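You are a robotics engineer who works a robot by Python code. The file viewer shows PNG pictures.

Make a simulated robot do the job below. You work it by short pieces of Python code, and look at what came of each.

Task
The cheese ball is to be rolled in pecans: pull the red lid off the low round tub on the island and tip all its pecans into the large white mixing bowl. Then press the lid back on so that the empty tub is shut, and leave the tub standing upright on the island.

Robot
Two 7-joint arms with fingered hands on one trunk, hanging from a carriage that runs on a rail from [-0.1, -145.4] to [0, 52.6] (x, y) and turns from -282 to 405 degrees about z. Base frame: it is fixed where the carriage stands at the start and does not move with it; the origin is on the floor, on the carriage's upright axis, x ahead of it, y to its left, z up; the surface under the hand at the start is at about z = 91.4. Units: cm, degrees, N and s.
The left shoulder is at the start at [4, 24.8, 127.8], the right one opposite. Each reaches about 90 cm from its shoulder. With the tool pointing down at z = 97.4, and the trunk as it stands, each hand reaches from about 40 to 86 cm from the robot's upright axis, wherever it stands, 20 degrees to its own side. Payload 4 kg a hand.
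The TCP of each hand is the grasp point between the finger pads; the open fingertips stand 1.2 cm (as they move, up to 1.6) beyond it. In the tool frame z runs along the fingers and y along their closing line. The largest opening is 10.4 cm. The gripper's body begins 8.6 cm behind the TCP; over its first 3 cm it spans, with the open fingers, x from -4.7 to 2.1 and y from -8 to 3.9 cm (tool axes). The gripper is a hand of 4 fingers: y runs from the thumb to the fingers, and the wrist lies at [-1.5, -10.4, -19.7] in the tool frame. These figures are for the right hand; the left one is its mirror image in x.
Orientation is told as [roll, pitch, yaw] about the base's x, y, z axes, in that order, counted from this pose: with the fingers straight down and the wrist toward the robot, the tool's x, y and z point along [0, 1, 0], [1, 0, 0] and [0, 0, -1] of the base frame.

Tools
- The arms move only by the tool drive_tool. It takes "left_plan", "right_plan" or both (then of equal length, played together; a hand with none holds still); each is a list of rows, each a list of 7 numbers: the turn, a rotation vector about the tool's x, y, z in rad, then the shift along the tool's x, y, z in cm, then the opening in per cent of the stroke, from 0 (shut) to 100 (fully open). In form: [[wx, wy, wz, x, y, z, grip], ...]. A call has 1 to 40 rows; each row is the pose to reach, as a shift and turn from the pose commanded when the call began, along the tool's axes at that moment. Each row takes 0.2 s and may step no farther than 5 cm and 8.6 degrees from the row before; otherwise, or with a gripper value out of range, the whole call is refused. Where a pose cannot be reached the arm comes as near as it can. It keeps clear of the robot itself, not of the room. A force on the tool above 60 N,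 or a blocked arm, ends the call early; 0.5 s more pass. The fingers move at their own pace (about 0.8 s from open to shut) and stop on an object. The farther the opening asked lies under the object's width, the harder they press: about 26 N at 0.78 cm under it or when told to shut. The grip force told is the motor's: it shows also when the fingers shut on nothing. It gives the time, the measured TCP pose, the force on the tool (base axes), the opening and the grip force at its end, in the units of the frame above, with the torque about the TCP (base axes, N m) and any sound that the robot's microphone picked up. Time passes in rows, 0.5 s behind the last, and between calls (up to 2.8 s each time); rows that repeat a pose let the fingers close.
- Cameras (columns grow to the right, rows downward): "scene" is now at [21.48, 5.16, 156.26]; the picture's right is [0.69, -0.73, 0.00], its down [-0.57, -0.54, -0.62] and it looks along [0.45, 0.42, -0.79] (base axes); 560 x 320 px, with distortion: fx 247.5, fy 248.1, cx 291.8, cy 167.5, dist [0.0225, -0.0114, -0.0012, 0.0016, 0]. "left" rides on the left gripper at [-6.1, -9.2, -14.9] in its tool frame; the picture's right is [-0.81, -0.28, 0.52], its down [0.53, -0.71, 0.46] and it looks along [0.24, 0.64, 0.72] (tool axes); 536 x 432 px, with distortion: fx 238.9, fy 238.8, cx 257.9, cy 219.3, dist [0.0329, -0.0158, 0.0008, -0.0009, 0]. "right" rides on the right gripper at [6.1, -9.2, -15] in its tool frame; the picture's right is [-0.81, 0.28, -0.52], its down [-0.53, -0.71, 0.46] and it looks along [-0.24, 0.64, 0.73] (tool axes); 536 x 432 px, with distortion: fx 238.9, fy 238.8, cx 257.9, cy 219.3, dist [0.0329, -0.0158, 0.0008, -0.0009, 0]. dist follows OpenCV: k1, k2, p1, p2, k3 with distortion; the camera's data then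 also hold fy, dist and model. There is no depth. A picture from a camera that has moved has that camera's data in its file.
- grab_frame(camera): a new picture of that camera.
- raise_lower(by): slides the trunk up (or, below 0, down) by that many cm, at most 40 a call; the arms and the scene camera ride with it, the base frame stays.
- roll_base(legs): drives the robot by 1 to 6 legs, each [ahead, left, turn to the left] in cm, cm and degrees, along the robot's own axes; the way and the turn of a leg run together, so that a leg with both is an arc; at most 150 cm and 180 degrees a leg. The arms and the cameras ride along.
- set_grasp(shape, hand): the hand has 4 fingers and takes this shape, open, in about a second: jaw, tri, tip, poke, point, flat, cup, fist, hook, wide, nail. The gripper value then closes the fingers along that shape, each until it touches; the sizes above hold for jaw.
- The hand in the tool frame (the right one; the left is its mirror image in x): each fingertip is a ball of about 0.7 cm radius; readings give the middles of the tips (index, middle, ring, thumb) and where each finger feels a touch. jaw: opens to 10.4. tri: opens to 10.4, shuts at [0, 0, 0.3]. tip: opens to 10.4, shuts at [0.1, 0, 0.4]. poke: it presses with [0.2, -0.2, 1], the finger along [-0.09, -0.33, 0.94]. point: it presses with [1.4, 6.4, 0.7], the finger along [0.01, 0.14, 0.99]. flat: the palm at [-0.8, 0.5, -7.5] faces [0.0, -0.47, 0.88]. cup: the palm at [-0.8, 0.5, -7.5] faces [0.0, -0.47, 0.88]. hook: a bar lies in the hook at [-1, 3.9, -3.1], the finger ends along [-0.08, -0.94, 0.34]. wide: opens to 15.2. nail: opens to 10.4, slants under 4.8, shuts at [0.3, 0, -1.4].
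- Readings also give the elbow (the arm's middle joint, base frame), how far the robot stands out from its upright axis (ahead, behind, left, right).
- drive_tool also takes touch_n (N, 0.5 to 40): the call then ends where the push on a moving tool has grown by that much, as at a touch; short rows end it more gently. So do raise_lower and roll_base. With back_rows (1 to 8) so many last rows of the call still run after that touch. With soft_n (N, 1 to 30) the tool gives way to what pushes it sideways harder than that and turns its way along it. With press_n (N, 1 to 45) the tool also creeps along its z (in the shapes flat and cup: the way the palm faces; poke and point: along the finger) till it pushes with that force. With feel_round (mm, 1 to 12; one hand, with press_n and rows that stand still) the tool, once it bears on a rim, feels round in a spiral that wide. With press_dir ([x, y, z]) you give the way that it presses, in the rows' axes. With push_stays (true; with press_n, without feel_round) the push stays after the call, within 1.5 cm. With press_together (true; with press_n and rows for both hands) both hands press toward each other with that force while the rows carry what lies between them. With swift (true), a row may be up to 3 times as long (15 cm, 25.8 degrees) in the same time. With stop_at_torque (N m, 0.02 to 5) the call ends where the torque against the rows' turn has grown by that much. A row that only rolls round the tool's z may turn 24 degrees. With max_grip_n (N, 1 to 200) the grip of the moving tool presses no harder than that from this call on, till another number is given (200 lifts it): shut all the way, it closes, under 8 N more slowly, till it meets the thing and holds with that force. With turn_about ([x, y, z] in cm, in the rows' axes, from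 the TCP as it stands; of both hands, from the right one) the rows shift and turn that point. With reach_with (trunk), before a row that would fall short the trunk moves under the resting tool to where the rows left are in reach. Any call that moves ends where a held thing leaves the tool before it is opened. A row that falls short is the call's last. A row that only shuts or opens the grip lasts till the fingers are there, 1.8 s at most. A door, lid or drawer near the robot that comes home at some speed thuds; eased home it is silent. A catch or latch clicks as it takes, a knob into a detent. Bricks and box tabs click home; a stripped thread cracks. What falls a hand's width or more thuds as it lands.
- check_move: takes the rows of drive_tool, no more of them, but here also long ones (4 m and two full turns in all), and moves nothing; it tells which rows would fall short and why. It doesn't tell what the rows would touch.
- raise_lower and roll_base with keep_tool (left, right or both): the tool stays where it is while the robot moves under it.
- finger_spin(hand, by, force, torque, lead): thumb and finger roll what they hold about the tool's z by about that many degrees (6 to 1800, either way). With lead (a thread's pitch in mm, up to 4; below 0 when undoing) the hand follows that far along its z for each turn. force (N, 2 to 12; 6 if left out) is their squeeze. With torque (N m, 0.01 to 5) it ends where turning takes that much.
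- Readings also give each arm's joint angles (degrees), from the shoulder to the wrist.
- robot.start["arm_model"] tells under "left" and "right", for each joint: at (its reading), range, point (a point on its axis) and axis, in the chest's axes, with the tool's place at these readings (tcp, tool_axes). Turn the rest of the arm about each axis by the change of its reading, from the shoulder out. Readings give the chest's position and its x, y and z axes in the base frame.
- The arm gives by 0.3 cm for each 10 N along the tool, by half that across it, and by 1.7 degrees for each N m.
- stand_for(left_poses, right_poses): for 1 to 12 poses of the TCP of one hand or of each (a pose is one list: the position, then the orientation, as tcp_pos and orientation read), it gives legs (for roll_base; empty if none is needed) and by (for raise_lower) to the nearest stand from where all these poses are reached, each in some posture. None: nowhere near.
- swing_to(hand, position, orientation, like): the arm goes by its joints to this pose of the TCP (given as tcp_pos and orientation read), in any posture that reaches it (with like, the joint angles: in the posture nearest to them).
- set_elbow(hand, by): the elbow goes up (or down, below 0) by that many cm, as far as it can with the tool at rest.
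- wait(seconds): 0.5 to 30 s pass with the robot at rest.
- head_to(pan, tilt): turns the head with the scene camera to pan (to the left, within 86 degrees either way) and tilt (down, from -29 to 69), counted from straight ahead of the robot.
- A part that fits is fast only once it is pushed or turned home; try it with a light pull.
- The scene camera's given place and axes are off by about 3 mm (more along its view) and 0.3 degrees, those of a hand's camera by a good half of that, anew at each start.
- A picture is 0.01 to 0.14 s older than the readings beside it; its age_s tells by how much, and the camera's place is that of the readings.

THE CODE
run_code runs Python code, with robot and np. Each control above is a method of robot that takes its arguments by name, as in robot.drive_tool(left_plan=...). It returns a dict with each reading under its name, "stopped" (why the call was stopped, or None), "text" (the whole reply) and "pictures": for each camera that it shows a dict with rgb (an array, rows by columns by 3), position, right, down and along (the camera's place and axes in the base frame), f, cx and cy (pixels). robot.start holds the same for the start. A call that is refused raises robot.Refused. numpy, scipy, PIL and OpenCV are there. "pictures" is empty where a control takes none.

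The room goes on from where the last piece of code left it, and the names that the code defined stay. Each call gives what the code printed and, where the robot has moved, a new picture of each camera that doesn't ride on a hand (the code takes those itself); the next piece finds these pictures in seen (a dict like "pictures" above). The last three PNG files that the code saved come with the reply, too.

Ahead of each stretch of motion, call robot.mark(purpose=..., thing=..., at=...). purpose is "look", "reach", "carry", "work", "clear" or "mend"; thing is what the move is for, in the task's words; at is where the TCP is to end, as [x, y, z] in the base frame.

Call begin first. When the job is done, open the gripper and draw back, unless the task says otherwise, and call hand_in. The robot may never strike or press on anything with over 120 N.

Request:
begin()

```text
The code runs in /workdir/runs/start0.
time_s: 0.0
left_tcp_pos: [35.86, 52.67, 131.38]
left_orientation: [0.0, 0.0, 0.0]
left_wrist_force: [0.2, 0.4, -1.2]
left_wrist_torque: [0.0, -0.01, -0.02]
left_width: 10.38
left_gripper_force: 0.1
left_shape: jaw
left_fingertips: [[-0.58, 5.8, 0.23], [1.09, 5.9, 0.42], [2.78, 6.01, -0.05], [0.03, -5.95, 0.18]]
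left_joint angles: [-4.1, 75.8, 57.7, 111.7, 85.6, -108.4, 10.1]
left_elbow: [5.27, 56.87, 122.29]
right_tcp_pos: [51.47, 3.12, 145.23]
right_orientation: [-0.1, 0.0, -0.1]
right_wrist_force: [0.0, -0.2, 0.1]
right_wrist_torque: [-0.01, -0.01, -0.01]
right_width: 10.38
right_gripper_force: 0.1
right_shape: jaw
right_fingertips: [[0.53, 5.88, 0.29], [-1.08, 5.91, 0.38], [-2.74, 5.85, 0.02], [-0.04, -5.88, 0.22]]
right_joint angles: [123.8, 8.3, -73.0, 70.3, -98.7, 104.5, -119.4]
right_elbow: [30.32, -26.45, 146.8]
trunk travel left (down, up): [-40.0, 36.3]
robot x, y, heading: [0.2, 0.06, 0.3]
stands out: [59.1, 9.4, 63.2, 34.3]
chest position: [-0.15, -0.05, 127.86]
chest axes: [[1.0, 0.0, 0.0], [0.0, 1.0, 0.0], [0.0, 0.0, 1.0]]
head pan, tilt: [43.3, 51.9]
at 0 s; pictures: scene
```

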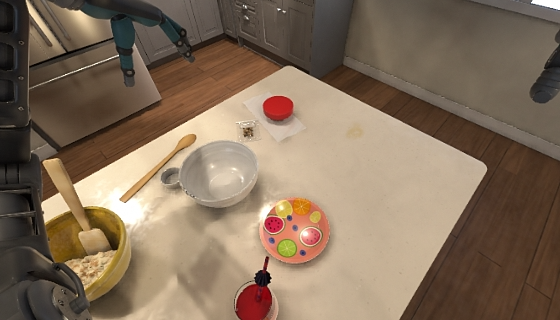

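```python
import cv2, json
from PIL import Image
print(robot.start.keys())
p=robot.start['pictures']['scene']
print({k:v for k,v in p.items() if k!='rgb'})
def save(pic,name,scale=1,crop=None):
    im=Image.fromarray(pic['rgb'] if isinstance(pic,dict) else pic)
    if crop: im=im.crop(crop)
    if scale!=1: im=im.resize((int(im.width*scale),int(im.height*scale)),Image.LANCZOS)
    im.save(name)
save(p,'s.png',3)
L=robot.grab_frame(camera='left'); R=robot.grab_frame(camera='right')
print(L.keys())
print(L['text'])
save(L['pictures']['left'],'l.png',2); save(R['pictures']['right'],'r.png',2)
print(json.dumps(robot.start['arm_model'],default=str))
```

```text
dict_keys(['stopped', 'text', 'time_s', 'left_tcp_pos', 'left_orientation', 'left_wrist_force', 'left_wrist_torque', 'left_width', 'left_gripper_force', 'left_shape', 'left_fingertips', 'left_joint angles', 'left_elbow', 'right_tcp_pos', 'right_orientation', 'right_wrist_force', 'right_wrist_torque', 'right_width', 'right_gripper_force', 'right_shape', 'right_fingertips', 'right_joint angles', 'right_elbow', 'trunk travel left (down, up)', 'robot x, y, heading', 'stands out', 'chest position', 'chest axes', 'head pan, tilt', 'pictures', 'arm_model'])
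{'position': array([ 21.48,   5.16, 156.26]), 'right': array([ 0.6856, -0.728 ,  0.    ]), 'down': array([-0.5728, -0.5395, -0.6171]), 'along': array([ 0.4492,  0.4231, -0.7869]), 'f': 247.5, 'cx': 291.8, 'cy': 167.5, 'fy': 248.1, 'dist': array([ 0.0225, -0.0114, -0.0012,  0.0016,  0.    ]), 'model': 'radial', 'age_s': 0.096}
dict_keys(['stopped', 'text', 'taken', 'pictures'])
taken
{"left": {"at": [-4.09, 75.76, 57.72, 111.75, 85.6, -108.44, 10.05], "range": [[-66.0, 170.0], [-23.0, 147.0], [-147.0, 147.0], [2.0, 144.0], [-164.0, 164.0], [-115.0, 115.0], [-172.0, 172.0]], "point": [[4.0, 17.65, 0.0], [4.0, 24.83, 0.0], [3.83, 34.26, -2.39], [5.25, 56.92, -5.56], [12.12, 58.06, 3.79], [25.4, 54.09, 23.26], [28.71, 54.09, 18.87]], "axis": [[0.0, -1.0, 0.0], [0.9975, 0.0, -0.0713], [0.0175, -0.9693, 0.2454], [0.8064, -0.1314, -0.5765], [-0.5555, 0.1659, -0.8148], [-0.1402, -0.9846, -0.1049], [-0.6019, 0.0006, 0.7986]], "slides": [false, false, false, false, false, false, false], "tcp": [35.84, 52.58, 3.54], "tool_axes": [[0.0008, 1.0, -0.0001], [1.0, -0.0008, 0.0], [0.0, -0.0001, -1.0]]}, "right": {"at": [123.82, 8.29, -72.98, 70.33, -98.73, 104.48, -119.45], "range": [[-66.0, 170.0], [-23.0, 147.0], [-147.0, 147.0], [2.0, 144.0], [-164.0, 164.0], [-115.0, 115.0], [-172.0, 172.0]], "point": [[4.0, -17.65, 0.0], [4.0, -24.83, 0.0], [12.0, -26.23, 5.36], [30.53, -26.59, 18.86], [35.56, -18.52, 25.6], [41.09, 1.62, 37.23], [44.39, 1.62, 32.83]], "axis": [[0.0, -1.0, 0.0], [0.5566, 0.0, -0.8308], [0.8221, -0.1442, 0.5508], [-0.5673, -0.2896, 0.7709], [0.2312, 0.8424, 0.4867], [-0.6951, 0.493, -0.5232], [0.6012, -0.0002, -0.7991]], "slides": [false, false, false, false, false, false, false], "tcp": [51.52, 3.12, 17.5], "tool_axes": [[0.0014, 1.0, 0.0008], [1.0, -0.0014, -0.0007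], [-0.0007, 0.0008, -1.0]]}}
at 0 s; pictures: s.png, l.png, r.png
```

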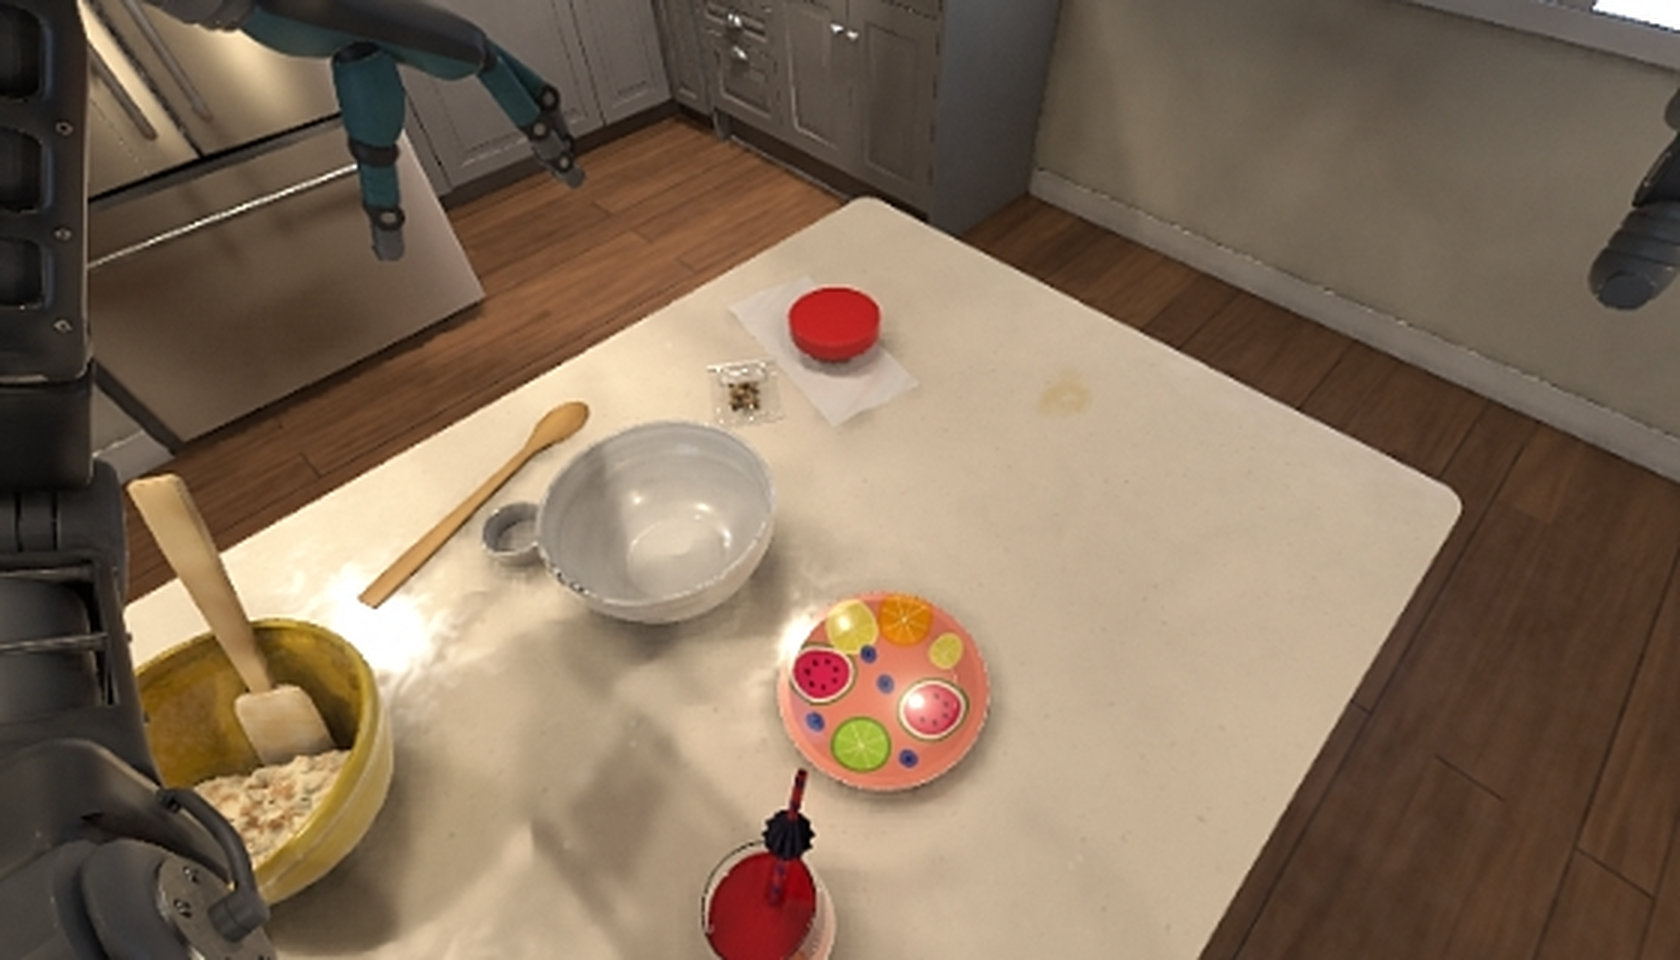

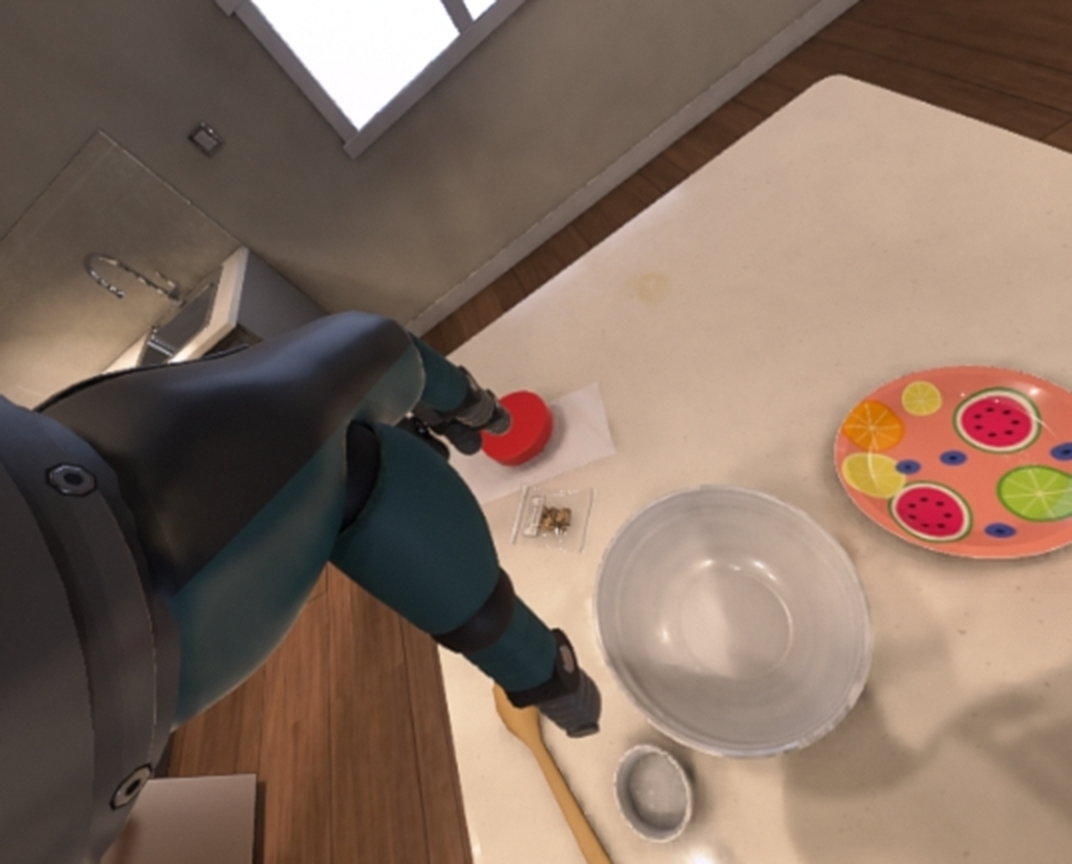

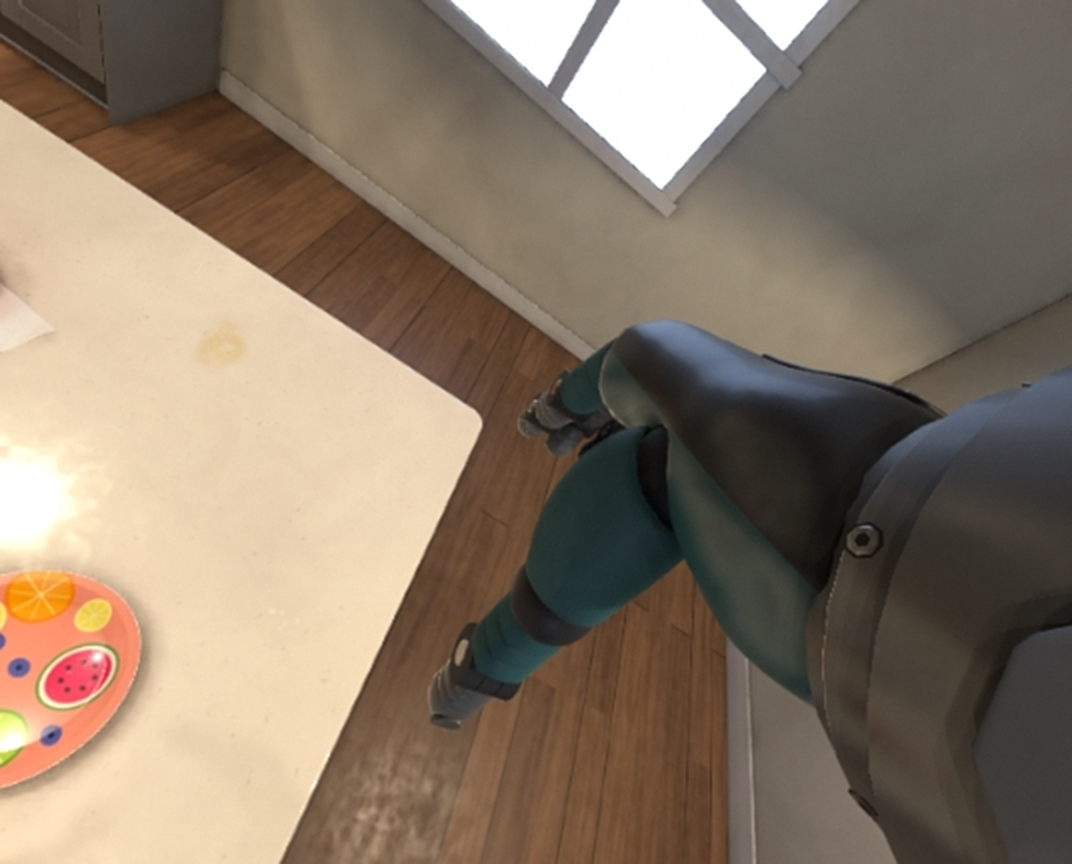

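```python
S0=robot.grab_frame(camera='scene')['pictures']['scene']; L0=L['pictures']['left']; R0=R['pictures']['right']
def K(p): return np.array([[p['f'],0,p['cx']],[0,p.get('fy',p['f']),p['cy']],[0,0,1.]])
def Rc(p): return np.array([p['right'],p['down'],p['along']])
def ray(p,u,v):
    xy=cv2.undistortPoints(np.array([[[u,v]]],float),K(p),np.array(p['dist'],float))[0,0]
    d=Rc(p).T@np.array([xy[0],xy[1],1]); return np.array(p['position']),d/np.linalg.norm(d)
def onz(p,u,v,z):
    o,d=ray(p,u,v); return o+d*(z-o[2])/d[2]
def proj(p,P):
    P=np.atleast_2d(np.array(P,float)); X=(P-np.array(p['position']))@Rc(p).T
    uv,_=cv2.projectPoints(X,np.zeros(3),np.zeros(3),K(p),np.array(p['dist'],float)); return uv[:,0]
def tri(obs):
    A=np.zeros((3,3));b=np.zeros(3)
    rs=[ray(*o) for o in obs]
    for o,d in rs:
        M=np.eye(3)-np.outer(d,d);A+=M;b+=M@o
    X=np.linalg.solve(A,b)
    return X,[np.linalg.norm(np.cross(X-o,d)) for o,d in rs]
save(S0,'s.png',10,(225,80,325,150)); save(L0,'l.png',10,(220,175,320,285))
print(L0['position'],R0['position'])
print('lid',tri([(S0,278,106),(L0,256,213)]))
print('paper corner',tri([(S0,305.5,127.5),(L0,298.5,191)]),tri([(S0,278.5,141),(L0,307,226.5)]))
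print('table corner',onz(S0,487,168,91.4),onz(L0,417,37,91.4),onz(R0,241,208,91.4))
print('table corner',onz(S0,288,65,91.4))
print('stain',tri([(S0,355,131.5),(L0,325,143.5),(R0,110,172)]))
for n,(u,v,z) in dict(bowl=(219,171,100),plate=(295,230,92),glass=(255,301,103),yb=(80,250,100),cup=(170,176,94),bag=(248,131,92),spoon1=(190,138,92),spoon2=(123,200,92)).items(): print(n,onz(S0,u,v,z))
```

```text
[ 26.81  46.46 146.3 ] [ 42.19   9.29 160.21]
lid (array([75.89916534, 63.92949635, 93.87146961]), [np.float64(0.04314309699009372), np.float64(0.04314309699009294)])
paper corner (array([76.28986186, 49.61022352, 91.19172819]), [np.float64(0.010084315817250103), np.float64(0.010084315817252686)]) (array([64.61399437, 52.69825013, 90.19990289]), [np.float64(0.20767246799660888), np.float64(0.20767246799660982)])
table corner [102.19497516  -6.77101925  91.4       ] [102.77999954  -5.90609892  91.4       ] [103.32383387  -5.84352833  91.4       ]
table corner [103.47066776  84.98530807  91.4       ]
stain (array([87.15905532, 34.89128868, 91.07840588]), [np.float64(0.3613357379126973), np.float64(0.09940598185243335), np.float64(0.2710424564783171)])
bowl [ 38.41380957  49.66992273 100.        ]
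plate [42.87772807 24.11398493 92.        ]
glass [ 23.39403429  16.68797626 103.        ]
yb [  3.10114992  54.19324039 100.        ]
cup [28.63387653 63.8600977  94.        ]
bag [59.51329254 63.41124082 92.        ]
spoon1 [42.68486457 75.8962458  92.        ]
spoon2 [14.72399466 67.87591695 92.        ]
at 0 s; pictures: s.png, l.png
```

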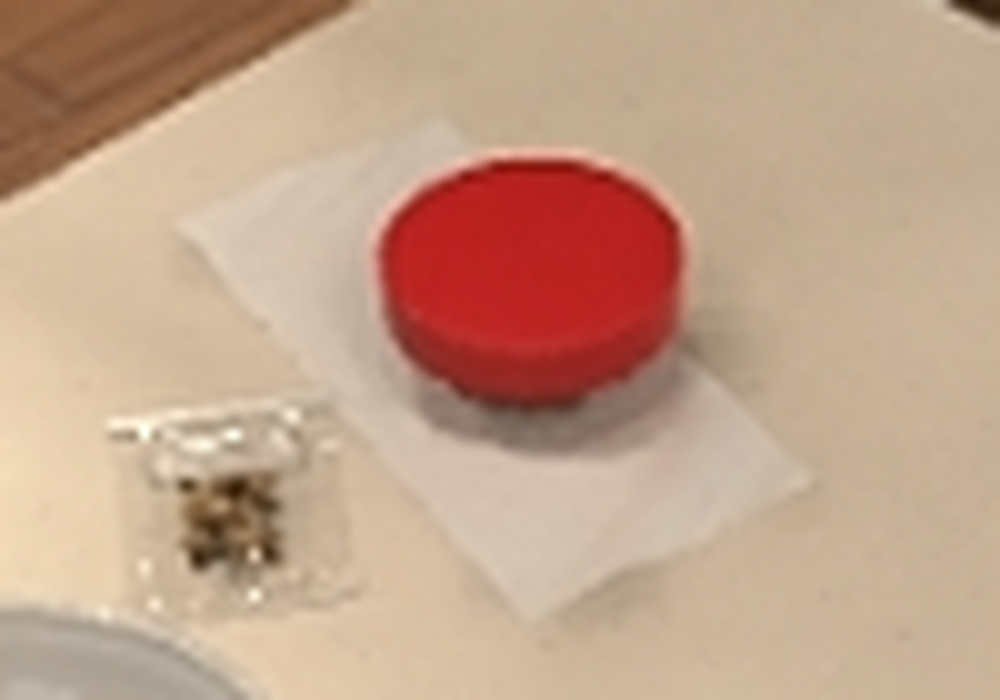

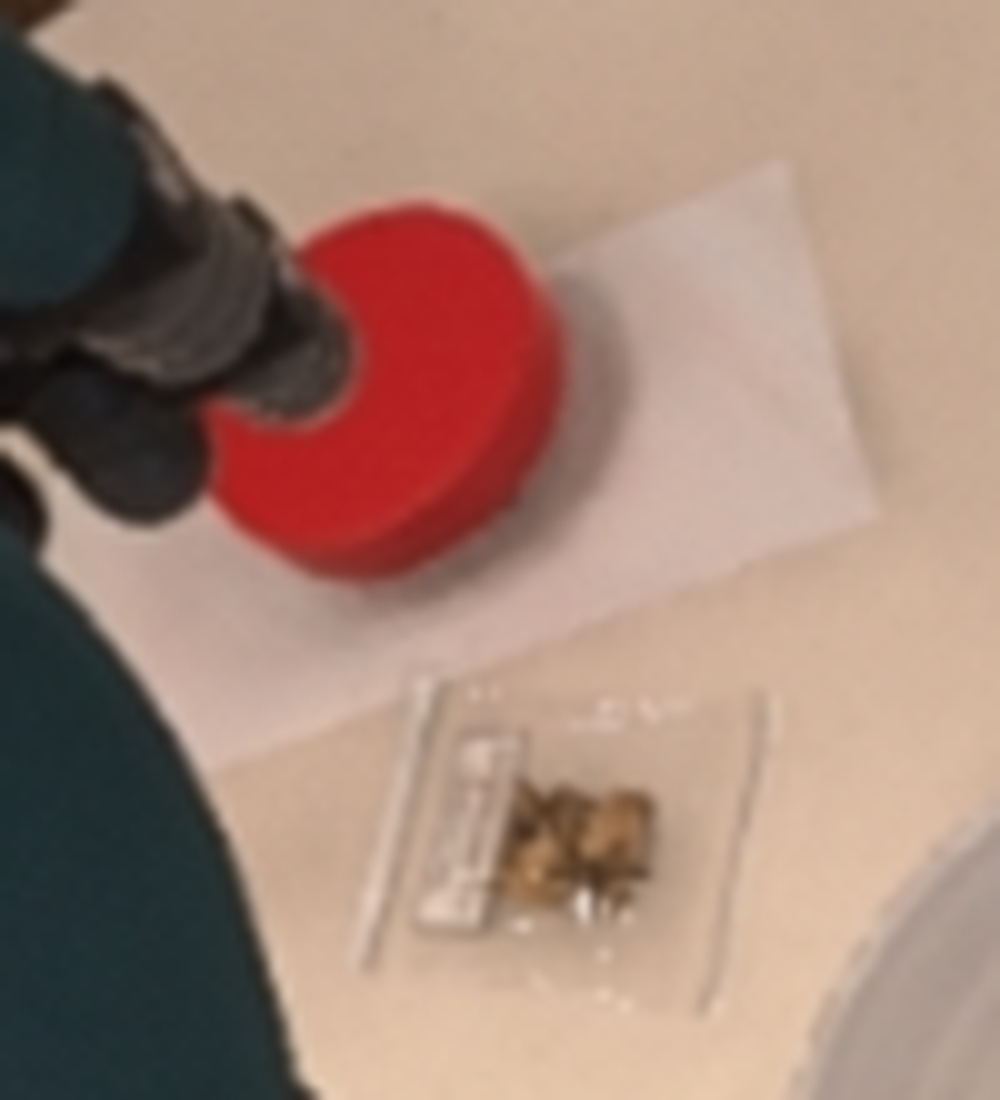

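```python
from scipy.optimize import least_squares
from scipy.spatial import ConvexHull
from skimage import measure
```

```text
Traceback (most recent call last):
  File "code3", line 4, in <module>
    from skimage import measure
ModuleNotFoundError: No module named 'skimage'
at 0 s; pictures: none, as the robot has not moved
```

```python
from scipy.optimize import least_squares
from scipy.spatial import ConvexHull
def redness(p):
    a=p['rgb'].astype(float); return a[...,0]-1.0*a[...,1]
def outline(p,box,thr=None,k=8):
    x0,y0,x1,y1=box
    a=p['rgb'][y0:y1,x0:x1].astype(np.float32)
    a=cv2.resize(a,None,fx=k,fy=k,interpolation=cv2.INTER_CUBIC)
    m=((a[...,0]-a[...,1])>thr).astype(np.uint8)
    cs,_=cv2.findContours(m,cv2.RETR_EXTERNAL,cv2.CHAIN_APPROX_NONE)
    c=max(cs,key=cv2.contourArea)[:,0].astype(float)
    return (c+0.5)/k-0.5+[x0,y0]
th=np.linspace(0,2*np.pi,120,endpoint=False)
def circ(x,y,z,r): return np.c_[x+r*np.cos(th),y+r*np.sin(th),np.full(len(th),z)]
def hulld(uv,pts):
    h=ConvexHull(uv); return (pts@h.equations[:,:2].T+h.equations[:,2]).max(1)
print(S0['rgb'][106,278],S0['rgb'][118,278],S0['rgb'][123,278],S0['rgb'][106,300],L0['rgb'][205,262],L0['rgb'][222,268],L0['rgb'][190,262])
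oS=outline(S0,(255,88,300,128),75)[::5]; oL=outline(L0,(235,188,285,240),85)[::5]
oL=oL[~((oL[:,0]<257)&(oL[:,1]>199.5)&(oL[:,1]<222))]
def res(q):
    P=np.r_[circ(q[0],q[1],q[2],q[3]),circ(q[0],q[1],q[2]-q[4],q[3])]
    return np.r_[hulld(proj(S0,P),oS),hulld(proj(L0,P),oL)]
f=least_squares(res,[74,62,96,5.5,2],loss='soft_l1',f_scale=0.3); print(f.x,np.std(f.fun))
def draw(p,Ps,name,scale,crop,pts=None):
    im=np.array(Image.fromarray(p['rgb']).crop(crop).resize(((crop[2]-crop[0])*scale,(crop[3]-crop[1])*scale),Image.LANCZOS))
    for P in Ps:
        for u,v in proj(p,P): cv2.circle(im,(int((u+.5-crop[0])*scale),int((v+.5-crop[1])*scale)),1,(0,255,0),-1)
    if pts is not None:
        for u,v in pts: cv2.circle(im,(int((u+.5-crop[0])*scale),int((v+.5-crop[1])*scale)),1,(0,0,255),-1)
    Image.fromarray(im).save(name)
q=f.x
Ps=[circ(q[0],q[1],q[2],q[3]),circ(q[0],q[1],q[2]-q[4],q[3]),circ(q[0],q[1],91.4,q[3]-0.5)]
draw(S0,Ps,'s.png',12,(245,85,315,140),oS); draw(L0,Ps,'l.png',12,(230,185,300,250),oL)
# bowl rim
bS=np.array([(540,525),(560,475),(610,438),(675,420),(735,438),(772,480),(770,520),(735,570),(680,600),(620,606),(570,588),(545,555)])/3-0.33
bL=np.array([(596,600),(610,545),(650,503),(710,485),(780,498),(840,545),(870,620),(860,685),(810,742),(750,756),(680,738),(620,680)])/2-0.25
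def resb(q):
    P=circ(*q); return np.r_[hulld(proj(S0,P),bS),hulld(proj(L0,P),bL)]
fb=least_squares(resb,[38,50,100,11]); print(fb.x,np.std(fb.fun))
```

```text
[186  34  31] [145  41  36] [133 116 103] [192 169 142] [178  32  34] [144  36  34] [185 159 139]
[75.6614277  63.66368628 94.9644497   5.80218176  2.23423682] 0.3686748987605649
[ 39.04936592  50.37924373 100.13840087  11.07769606] 0.47669122490112226
at 0 s; pictures: s.png, l.png
```

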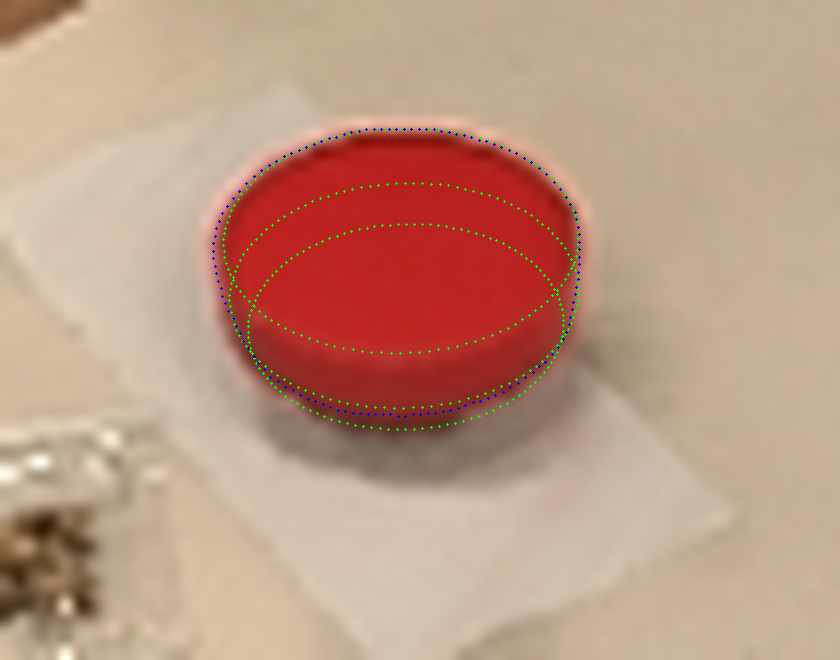

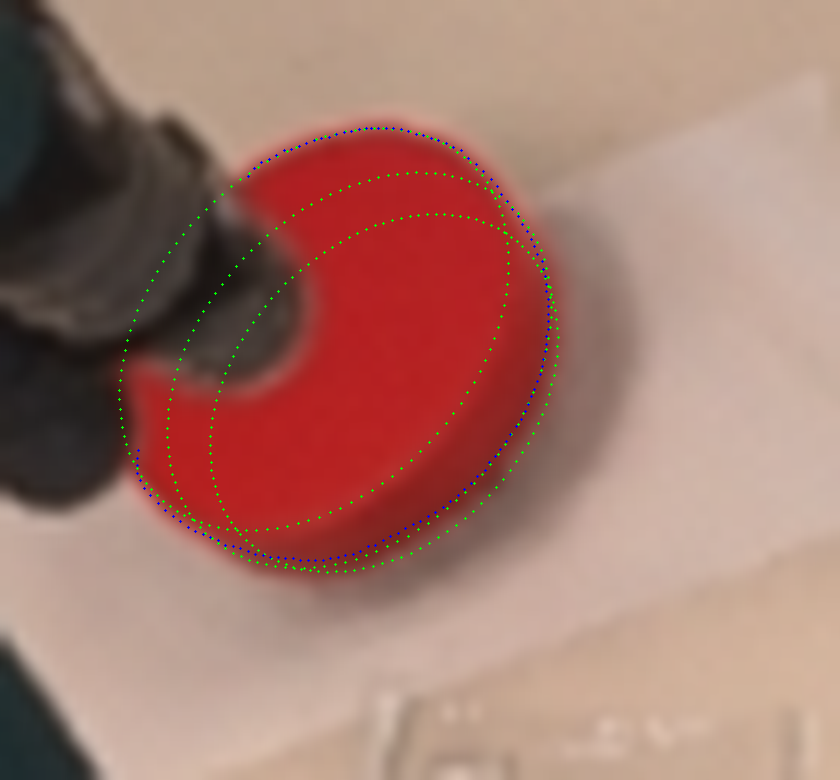

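```python
from scipy.spatial.transform import Rotation as Rot
R0m=np.array([[0,1,0],[1,0,0],[0,0,-1.]]).T
def o2R(o): return Rot.from_euler('xyz',o,degrees=True).as_matrix()@R0m
def R2o(R): return Rot.from_matrix(R@R0m.T).as_euler('xyz',degrees=True)
st=robot.start
save(S0,'s.png',8,(50,0,210,100))
pl=np.array(st['left_tcp_pos']);Rl=o2R(st['left_orientation'])
tips=np.array(st['left_fingertips'])@Rl.T+pl
print(proj(S0,tips)); print(proj(L0,tips))
def onplane(p,u,v,P0,n):
    o,d=ray(p,u,v); return o+d*((P0-o)@n)/(d@n)
for nm,(u,v),x in [('thumb tip',(387,243),0),('thumb j3',(386,217),0),('thumb j2',(373,152),0),('thumb base',(366,60),0),('idx tip',(571,175),-.6),('idx j3',(541,132),-.6),('idx j2',(547,98),-.6),('idx base',(495,62),-.6)]:
    P=onplane(S0,u/3-.33,v/3-.33,pl+Rl[:,0]*x,Rl[:,0]); print(nm,np.round(Rl.T@(P-pl),2))
for z in (105,110,115,120): print(z,onz(S0,52,160,z),onz(S0,267,257,z))
print(onz(S0,95,242,96))
# lid size if the tub's foot is on z=91.4
for zt in (95,96,97,98):
    def r1(q):
        P=np.r_[circ(q[0],q[1],zt,q[2]),circ(q[0],q[1],zt-q[3],q[2])]
        return hulld(proj(S0,P),oS)
    def r2(q):
        P=np.r_[circ(q[0],q[1],zt,q[2]),circ(q[0],q[1],zt-q[3],q[2])]
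        return hulld(proj(L0,P),oL)
    a=least_squares(r1,[74,62,5.5,2]).x;b=least_squares(r2,[74,62,5.5,2]).x
    print(zt,a.round(2),b.round(2))
    print('   foot near edge',np.linalg.norm(onz(S0,278,125.3,91.4)[:2]-a[:2]),np.linalg.norm(onz(L0,279.5,222,91.4)[:2]-b[:2]))
```

```text
[[187.91894587  57.71156846]
 [184.0256947   55.43339567]
 [179.08053575  49.92865289]
 [127.18574654  81.29473195]]
[[249.00540671 211.47711198]
 [235.63802867 221.27804574]
 [218.42577983 227.68392623]
 [289.49330765 352.18093705]]
thumb tip [ 0.   -5.69  0.16]
thumb j3 [ 0.   -5.03 -1.19]
thumb j2 [ 0.   -3.97 -4.55]
thumb base [ 0.   -2.13 -8.62]
idx tip [-0.6   6.18  0.43]
idx j3 [-0.6   5.21 -2.67]
idx j2 [-0.6   6.29 -4.32]
idx base [-0.6   4.02 -6.95]
105 [  8.53432446  81.10750231 105.        ] [ 30.32260576  20.48421713 105.        ]
110 [  9.7970708   73.69943537 110.        ] [ 29.46008081  18.98946322 110.        ]
115 [ 11.05981715  66.29136842 115.        ] [ 28.59755586  17.4947093  115.        ]
120 [ 12.3225635   58.88330148 120.        ] [ 27.73503092  15.99995539 120.        ]
[ 5.08926586 57.107372   96.        ]
95 [75.5  63.64  5.87  2.35] [75.62 63.61  5.8   2.05]
   foot near edge 8.025811683474704 7.333882982448447
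96 [74.62 62.68  5.77  2.31] [74.67 63.28  5.68  2.01]
   foot near edge 6.727575999305968 6.396140710673715
97 [73.73 61.73  5.67  2.27] [73.72 62.95  5.57  1.97]
   foot near edge 5.4299618568213095 5.4835799893933945
98 [72.85 60.77  5.58  2.23] [72.77 62.61  5.46  1.93]
   foot near edge 4.1335546259848615 4.61117623344033
at 0 s; pictures: s.png
```

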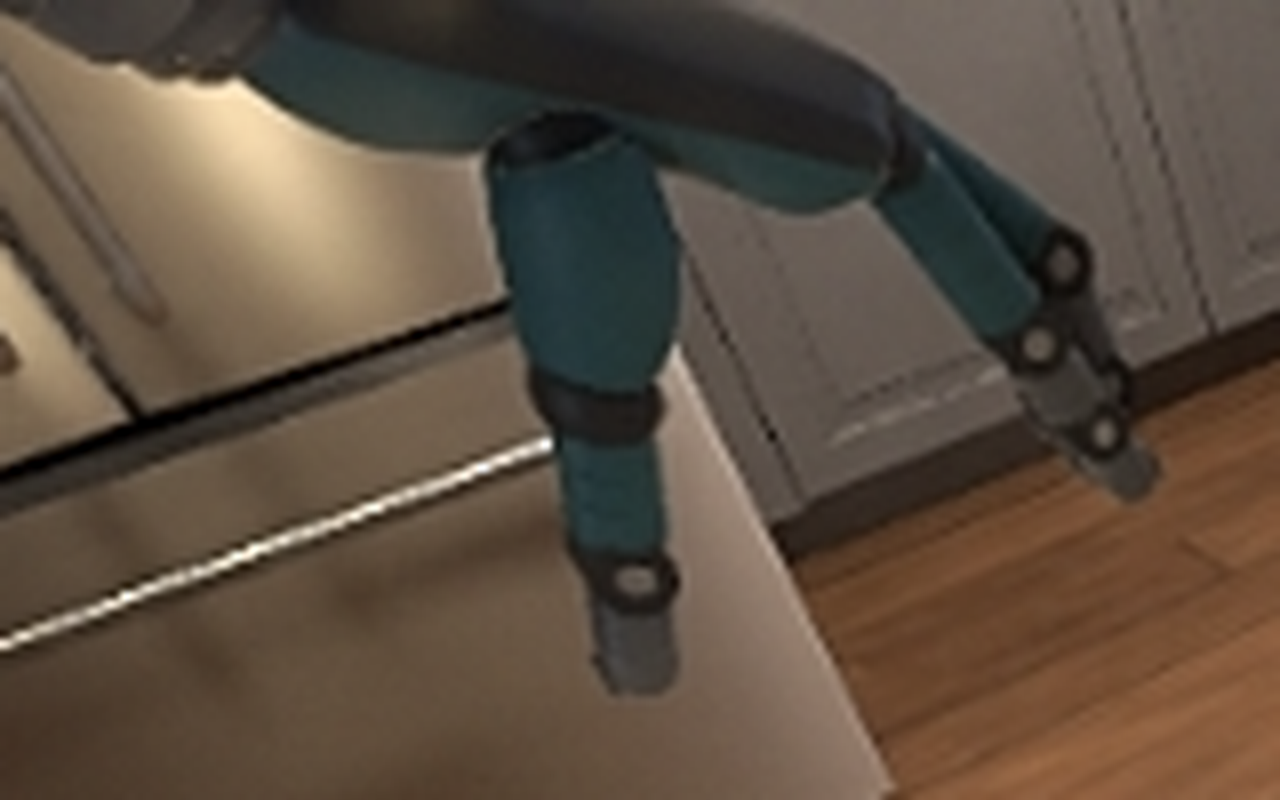

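```python
def rel(p0,R0_,p,R,g):
    return list(Rot.from_matrix(R0_.T@R).as_rotvec())+list(R0_.T@(np.array(p,float)-p0))+[g]
pr=np.array(st['right_tcp_pos']);Rr=o2R(st['right_orientation'])
r=robot.stand_for(left_poses=[[74,62.3,96,0,0,0]]); print(r['text'])
r=robot.stand_for(right_poses=[[74,62.3,96,0,0,20]]); print(r['text'])
def frame(z,y):
    z=np.array(z,float);z/=np.linalg.norm(z);y=np.array(y,float);y-=z*(y@z);y/=np.linalg.norm(y);return np.c_[np.cross(y,z),y,z]
for z in (80,90,100,105,110,115,120):
    Rg=frame([0,1,0],[-1,0,0])
    rows=[rel(pr,Rr,[45,-30,z],o2R([0,0,0]),100),rel(pr,Rr,[25,-35,z],frame([0,1,0],[1,0,0]),100),rel(pr,Rr,[5,-30,z],frame([0,1,0],[1,0,0]),100),rel(pr,Rr,[5,-15,z],frame([0,1,0],[1,0,0]),100),rel(pr,Rr,[5,0,z],frame([0,1,0],[1,0,0]),100)]
    try:
        r=robot.check_move(right_plan=rows); print(z,r['text'])
    except robot.Refused as e: print(z,'ref',e)
```

```text
legs: [[0.01, 22.44, 0.0], [0.0, 0.0, -30.0]]
by: 0.0
legs: [[0.02, 37.44, 0.0], [0.0, 0.0, 60.0]]
by: 0.0
80 every row is in reach
right fingertips at the last pose, as now bent (base frame): [[10.8, 0.4, 80.7], [10.9, 0.6, 79.0], [10.9, 0.2, 77.3], [-0.9, 0.3, 80.1]]
90 every row is in reach
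right fingertips at the last pose, as now bent (base frame): [[10.8, 0.4, 90.7], [10.9, 0.5, 89.0], [10.9, 0.1, 87.3], [-0.9, 0.3, 90.1]]
100 right hand would fall short: row 2, 3, 4, 5 (row 2: joint 2, 7 at its end (1 is at the shoulder); short by 8.9 cm and 39.0 degrees; another posture of the arm reaches the last pose; with reach_with the robot looks for a place from which the rows are in reach)
right fingertips at the last pose, as now bent (base frame): [[10.8, 0.4, 100.7], [10.9, 0.5, 99.0], [10.9, 0.1, 97.3], [-0.9, 0.3, 100.1]]
105 right hand would fall short: row 2, 3, 4, 5 (row 2: joint 2, 7 at its end (1 is at the shoulder); short by 6.7 cm and 29.0 degrees; the last pose is in reach with the trunk moved by 5.0 cm; with reach_with the robot looks for a place from which the rows are in reach)
right fingertips at the last pose, as now bent (base frame): [[10.8, 0.4, 105.7], [10.9, 0.5, 104.0], [10.9, 0.1, 102.3], [-0.9, 0.3, 105.1]]
110 right hand would fall short: row 2, 3, 4, 5 (row 2: joint 2, 7 at its end (1 is at the shoulder); short by 4.3 cm and 18.0 degrees; the last pose is in reach with the trunk moved by 10.0 cm; with reach_with the robot looks for a place from which the rows are in reach)
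right fingertips at the last pose, as now bent (base frame): [[10.8, 0.4, 110.7], [10.9, 0.5, 109.0], [10.9, 0.1, 107.3], [-0.9, 0.3, 110.1]]
115 right hand would fall short: row 2, 3, 4, 5 (row 2: joint 2, 7 at its end (1 is at the shoulder); short by 2.2 cm and 9.0 degrees; the last pose is in reach with the trunk moved by 15.0 cm; with reach_with the robot looks for a place from which the rows are in reach)
right fingertips at the last pose, as now bent (base frame): [[10.8, 0.4, 115.7], [10.9, 0.5, 114.0], [10.9, 0.1, 112.3], [-0.9, 0.3, 115.1]]
120 right hand would fall short: row 2, 3, 4, 5 (row 2: joint 2, 7 at its end (1 is at the shoulder); short by 0.4 cm and 1.0 degrees; the last pose is in reach with the trunk moved by 20.0 cm; with reach_with the robot looks for a place from which the rows are in reach)
right fingertips at the last pose, as now bent (base frame): [[10.8, 0.3, 120.7], [10.9, 0.5, 119.0], [10.9, 0.1, 117.3], [-0.9, 0.2, 120.1]]
at 0 s; pictures: scene
```

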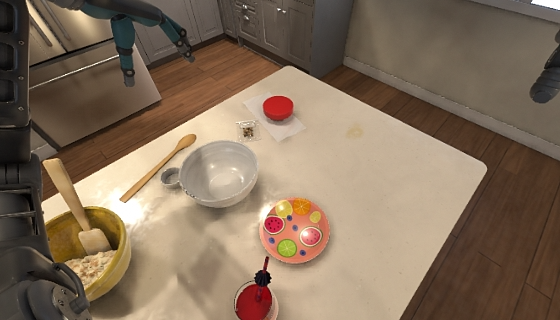

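```python
robot.mark(purpose='reach',thing='red lid of the tub',at=[74,62.3,96])
r=robot.set_grasp(shape='wide',hand='left')
r=robot.set_grasp(shape='wide',hand='right'); print(r['text']); st=r
S1=robot.grab_frame(camera='scene')['pictures']['scene']; L1=robot.grab_frame(camera='left')['pictures']['left']
save(S1,'s.png',8,(50,0,230,100)); save(L1,'l.png',2)
print(onz(S0,72,209,103),onz(S0,103,251,95),onz(S0,103,251,97))
```

```text
time_s: 1.8
left_tcp_pos: [35.86, 52.67, 131.38]
left_orientation: [0.0, 0.0, 0.0]
left_wrist_force: [-0.8, 0.7, 0.8]
left_wrist_torque: [0.01, 0.0, 0.0]
left_width: 15.19
left_gripper_force: 0.0
left_shape: wide
left_fingertips: [[-0.57, 8.23, -1.51], [1.17, 8.41, -1.28], [2.9, 8.44, -1.63], [0.09, -8.27, -1.5]]
left_joint angles: [-4.1, 75.8, 57.7, 111.7, 85.6, -108.4, 10.1]
left_elbow: [5.27, 56.87, 122.29]
right_tcp_pos: [51.47, 3.12, 145.24]
right_orientation: [-0.1, 0.0, -0.1]
right_wrist_force: [-0.7, -0.1, 0.0]
right_wrist_torque: [0.0, -0.02, 0.0]
right_width: 14.99
right_gripper_force: 0.1
right_shape: wide
right_fingertips: [[0.55, 8.24, -1.4], [-1.16, 8.08, -1.05], [-2.78, 7.88, -1.41], [0.0, -8.32, -1.37]]
right_joint angles: [123.8, 8.3, -73.0, 70.3, -98.7, 104.5, -119.5]
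right_elbow: [30.32, -26.45, 146.8]
trunk travel left (down, up): [-40.0, 36.3]
robot x, y, heading: [0.2, 0.06, 0.3]
stands out: [61.0, 9.4, 63.2, 34.3]
chest position: [-0.15, -0.05, 127.86]
chest axes: [[1.0, 0.0, 0.0], [0.0, 1.0, 0.0], [0.0, 0.0, 1.0]]
head pan, tilt: [43.3, 51.9]
[  6.41914271  63.54893454 103.        ] [ 5.27088325 54.15136269 95.        ] [ 5.80007414 52.55190586 97.        ]
at 2 s; pictures: scene, s.png, l.png
```

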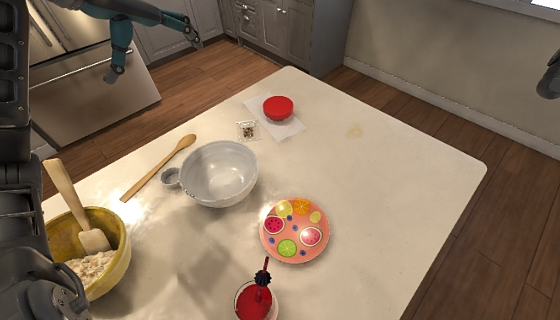

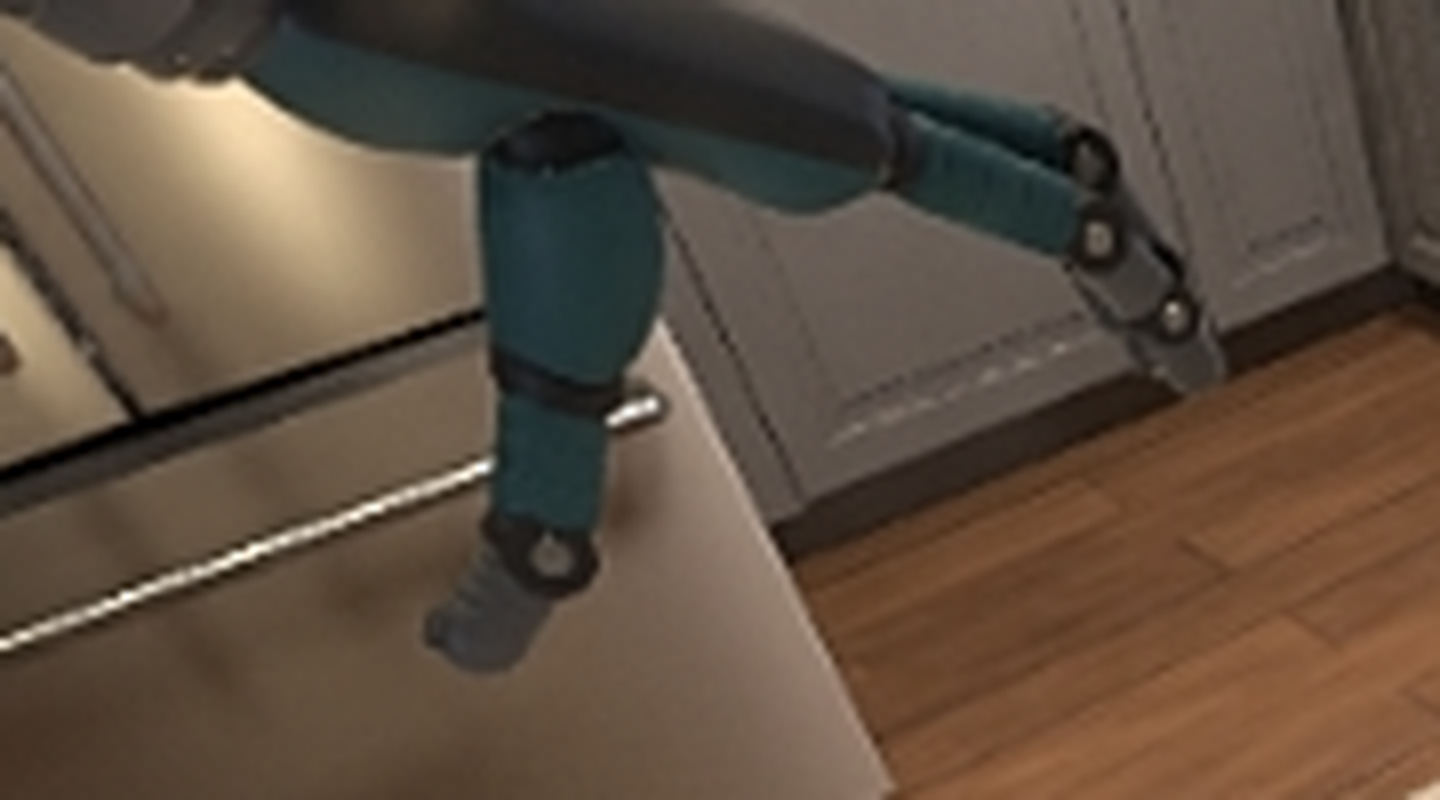

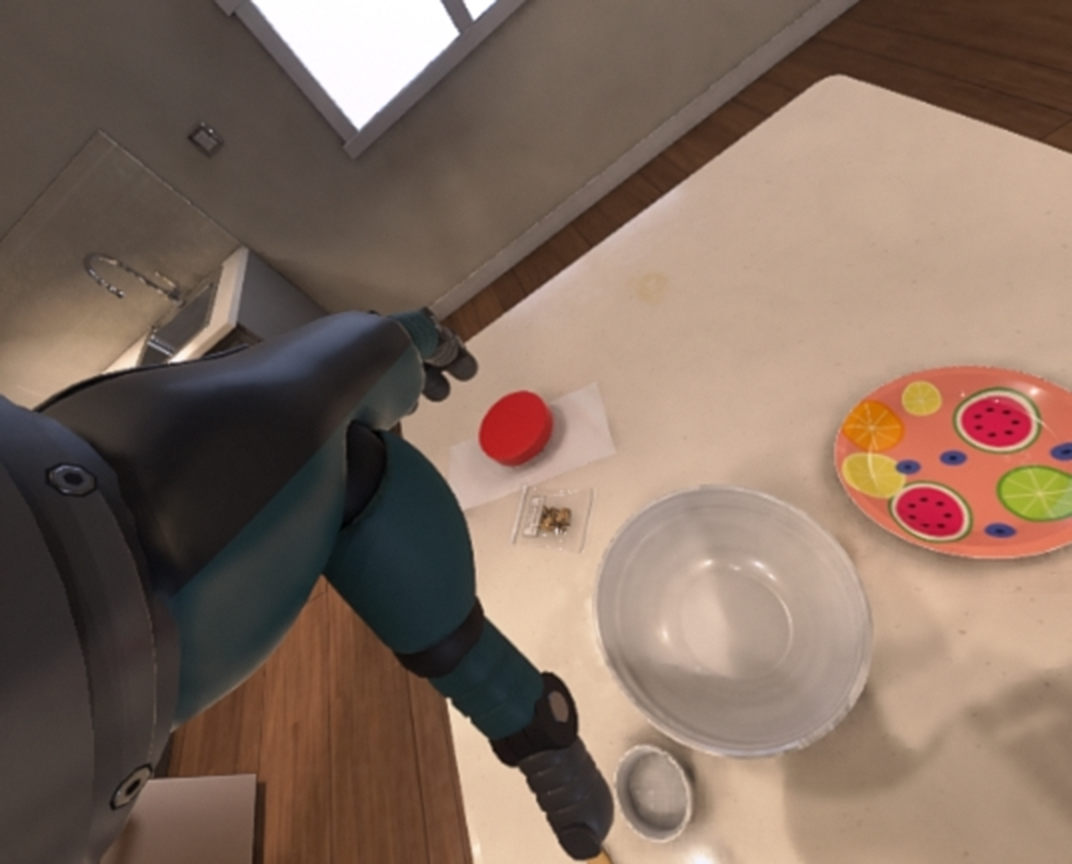

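```python
AM=robot.start['arm_model']
def fk(h,q):
    m=AM[h]; Rt=np.eye(3); t=np.zeros(3); pts=[]
    for i in range(7):
        a=np.array(m['axis'][i]);a/=np.linalg.norm(a);c=np.array(m['point'][i])
        pts.append(Rt@c+t)
        Ri=Rot.from_rotvec(a*np.radians(q[i]-m['at'][i])).as_matrix()
        t=t+Rt@(c-Ri@c); Rt=Rt@Ri
    return Rt@np.array(m['tcp'])+t, Rt@np.array(m['tool_axes']).T, np.array(pts)
def Rz(d): return Rot.from_euler('z',d,degrees=True).as_matrix()
def ik(h,p,R,chest,head,q0,w=0.02,wm=0.0):
    rg=np.array(AM[h]['range']); pc=Rz(head).T@(np.array(p,float)-chest); Rc_=Rz(head).T@R
    mid=rg.mean(1); hf=(rg[:,1]-rg[:,0])/2
    def r(q):
        a,b,_=fk(h,q); return np.r_[a-pc,Rot.from_matrix(b@Rc_.T).as_rotvec()*30,w*0.1*(q-q0),wm*((q-mid)/hf)**3]
    f=least_squares(r,np.clip(q0,rg[:,0]+1e-3,rg[:,1]-1e-3),bounds=(rg[:,0],rg[:,1]))
    pts=fk(h,f.x)[2]@Rz(head).T+chest
    return f.x,np.linalg.norm(f.fun[:6]),pts
def side(az,pitch=0):
    z=np.array([np.cos(np.radians(az))*np.cos(np.radians(pitch)),np.sin(np.radians(az))*np.cos(np.radians(pitch)),np.sin(np.radians(pitch))])
    return frame(z,[np.sin(np.radians(az)),-np.cos(np.radians(az)),0])
qL=np.array(st['left_joint angles']);qR=np.array(st['right_joint angles'])
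np.set_printoptions(precision=2,suppress=True,linewidth=160)
for chest,head in [(np.array([0,30,138.]),0),(np.array([0,32,136.]),10),(np.array([0,36,136.]),15)]:
    print('--',chest,head)
    for nm,p,R in [('pick',[74,62.3,96.3],o2R([0,0,-10])),('pick',[74,62.3,96.3],o2R([0,0,-40])),('open',[50,48,116],o2R([0,0,-70])),('open',[50,48,116],o2R([0,0,-90]))]:
        q,e,pts=ik('left',p,R,chest,head,qL,wm=0.3); print('L',nm,q.round(),round(e,2),pts[3].round(),pts[5].round())
    for az in (70,90):
        Rs=side(az); q0=qR
        for ang in (0,50,100,150):
            ax=Rs@np.array([0,.6,.8]); R=Rot.from_rotvec(-ax*np.radians(ang)).as_matrix()@Rs
            q,e,pts=ik('right',[50,47,112] if ang==0 else [41,46,108],R,chest,head,q0,wm=0.3); q0=q;print('R',az,ang,q.round(),round(e,2),pts[3].round(),pts[5].round(),R[:,0])
```

```text
-- [  0.  30. 138.] 0
L pick [ 47.  17. -15.  45.  31. -54. -14.] 0.0 [ 29.  64. 119.] [ 64.  66. 116.]
L pick [ 64.  13.  -1.  12.  41. -57. -67.] 0.47 [ 34.  62. 127.] [ 66.  70. 116.]
L open [ 39.  44. -29. 110.  79. -85. -27.] 0.0 [ 21.  76. 121.] [ 48.  58. 136.]
L open [ 46.  43. -34. 101.  90. -91. -47.] 0.0 [ 24.  76. 122.] [ 51.  58. 136.]
R 70 0 [  -9.  -18.  -29.   99. -156.   13. -133.] 0.02 [  2.  17. 108.] [ 33.  32. 110.] [0. 0. 1.]
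R 70 50 [ -20.   -7.  -36.  110. -164.    8. -172.] 1.53 [ -5.  11. 107.] [ 25.  30. 109.] [-0.42  0.64  0.64]
R 70 100 [  13.   20.  -50.  114. -164.   20. -172.] 13.17 [ 13.  -4. 108.] [ 33.  24. 115.] [-0.54  0.82 -0.17]
R 70 150 [ 112.  -23. -133.  114. -164.   89.  -95.] 7.09 [ 32.  20. 147.] [ 21.  38. 118.] [-0.27  0.42 -0.87]
R 90 0 [  16.    9.  -46.   95. -130.   12. -122.] 0.01 [ 15.   2. 107.] [ 40.  27. 110.] [0. 0. 1.]
R 90 50 [   3.   14.  -48.  109. -154.   11. -154.] 0.01 [  8.  -0. 106.] [ 30.  26. 110.] [-0.61  0.46  0.64]
R 90 100 [  20.   24.  -60.  112. -164.   12. -172.] 5.16 [ 16.  -6. 110.] [ 33.  25. 113.] [-0.79  0.59 -0.17]
R 90 150 [  70.   25.  -93.  116. -164.   33. -172.] 14.69 [ 33.  -6. 127.] [ 34.  29. 125.] [-0.4   0.3  -0.87]
-- [  0.  32. 136.] 10
L pick [ 65.   0. -20.  16.  31. -45. -21.] 0.09 [ 30.  62. 125.] [ 64.  66. 116.]
L pick [ 68.   2.  -9.  11.  42. -54. -63.] 3.0 [ 30.  63. 127.] [ 64.  69. 117.]
L open [ 52.  30. -41. 100.  78. -87. -28.] 0.0 [ 21.  76. 120.] [ 48.  58. 136.]
L open [ 58.  28. -45.  91.  89. -92. -48.] 0.0 [ 23.  75. 122.] [ 51.  58. 136.]
R 70 0 [ -15.  -17.  -21.  112. -160.   17. -130.] 0.02 [  2.  18. 106.] [ 33.  32. 110.] [0. 0. 1.]
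R 70 50 [ -27.   -7.  -28.  121. -164.    9. -172.] 1.77 [ -5.  11. 106.] [ 25.  30. 109.] [-0.42  0.64  0.64]
R 70 100 [   1.   27.  -36.  126. -164.   24. -172.] 13.45 [ 14.  -4. 106.] [ 34.  24. 115.] [-0.54  0.82 -0.17]
R 70 150 [ 113.  -23. -142.  121. -164.  101.  -83.] 2.78 [ 33.  27. 145.] [ 21.  37. 114.] [-0.27  0.42 -0.87]
R 90 0 [   4.   12.  -30.  108. -134.   18. -122.] 0.01 [ 14.   4. 104.] [ 40.  27. 110.] [0. 0. 1.]
R 90 50 [  -9.   17.  -35.  121. -156.   14. -155.] 0.01 [  7.   0. 104.] [ 30.  26. 110.] [-0.61  0.46  0.64]
R 90 100 [   9.   33.  -45.  123. -164.   16. -172.] 5.65 [ 17.  -6. 108.] [ 34.  25. 113.] [-0.79  0.59 -0.17]
R 90 150 [  67.   41.  -87.  128. -164.   40. -172.] 14.85 [ 36.  -6. 126.] [ 34.  29. 125.] [-0.4   0.3  -0.87]
-- [  0.  36. 136.] 15
L pick [ 67.  -8. -24.  11.  30. -41. -18.] 1.54 [ 29.  63. 126.] [ 62.  65. 116.]
L pick [ 68.  -6. -16.  11.  45. -51. -59.] 4.27 [ 28.  65. 127.] [ 62.  69. 117.]
L open [ 57.  19. -47.  94.  75. -86. -27.] 0.0 [ 22.  76. 121.] [ 48.  58. 136.]
L open [ 62.  17. -50.  85.  86. -91. -48.] 0.0 [ 23.  75. 123.] [ 51.  58. 136.]
R 70 0 [ -19.  -12.  -15.  120. -155.   18. -130.] 0.01 [  1.  18. 105.] [ 33.  32. 110.] [0. 0. 1.]
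R 70 50 [ -34.   -5.  -22.  129. -164.    9. -172.] 0.37 [ -6.  13. 108.] [ 25.  31. 110.] [-0.42  0.64  0.64]
R 70 100 [ -12.   32.  -23.  133. -164.   21. -172.] 12.54 [ 11.  -3. 108.] [ 33.  24. 115.] [-0.54  0.82 -0.17]
R 70 150 [ 112.  -21. -147.  128. -164.  110.  -78.] 2.37 [ 35.  33. 145.] [ 20.  38. 113.] [-0.27  0.42 -0.87]
R 90 0 [  57.   52.  -97.  115.  -61.  -37. -147.] 0.01 [ 34.  -5. 124.] [ 40.  27. 110.] [0. 0. 1.]
R 90 50 [  93.   35. -147.  120.  -60.  -70. -172.] 4.57 [ 42.   4. 135.] [ 34.  26. 108.] [-0.61  0.46  0.64]
R 90 100 [  -5.   39.  -33.  130. -164.   13. -172.] 5.13 [ 16.  -5. 110.] [ 33.  25. 113.] [-0.79  0.59 -0.17]
R 90 150 [  62.   55.  -82.  137. -164.   38. -172.] 15.2 [ 35.  -6. 127.] [ 34.  29. 126.] [-0.4   0.3  -0.87]
at 2 s; pictures: none, as the robot has not moved
```

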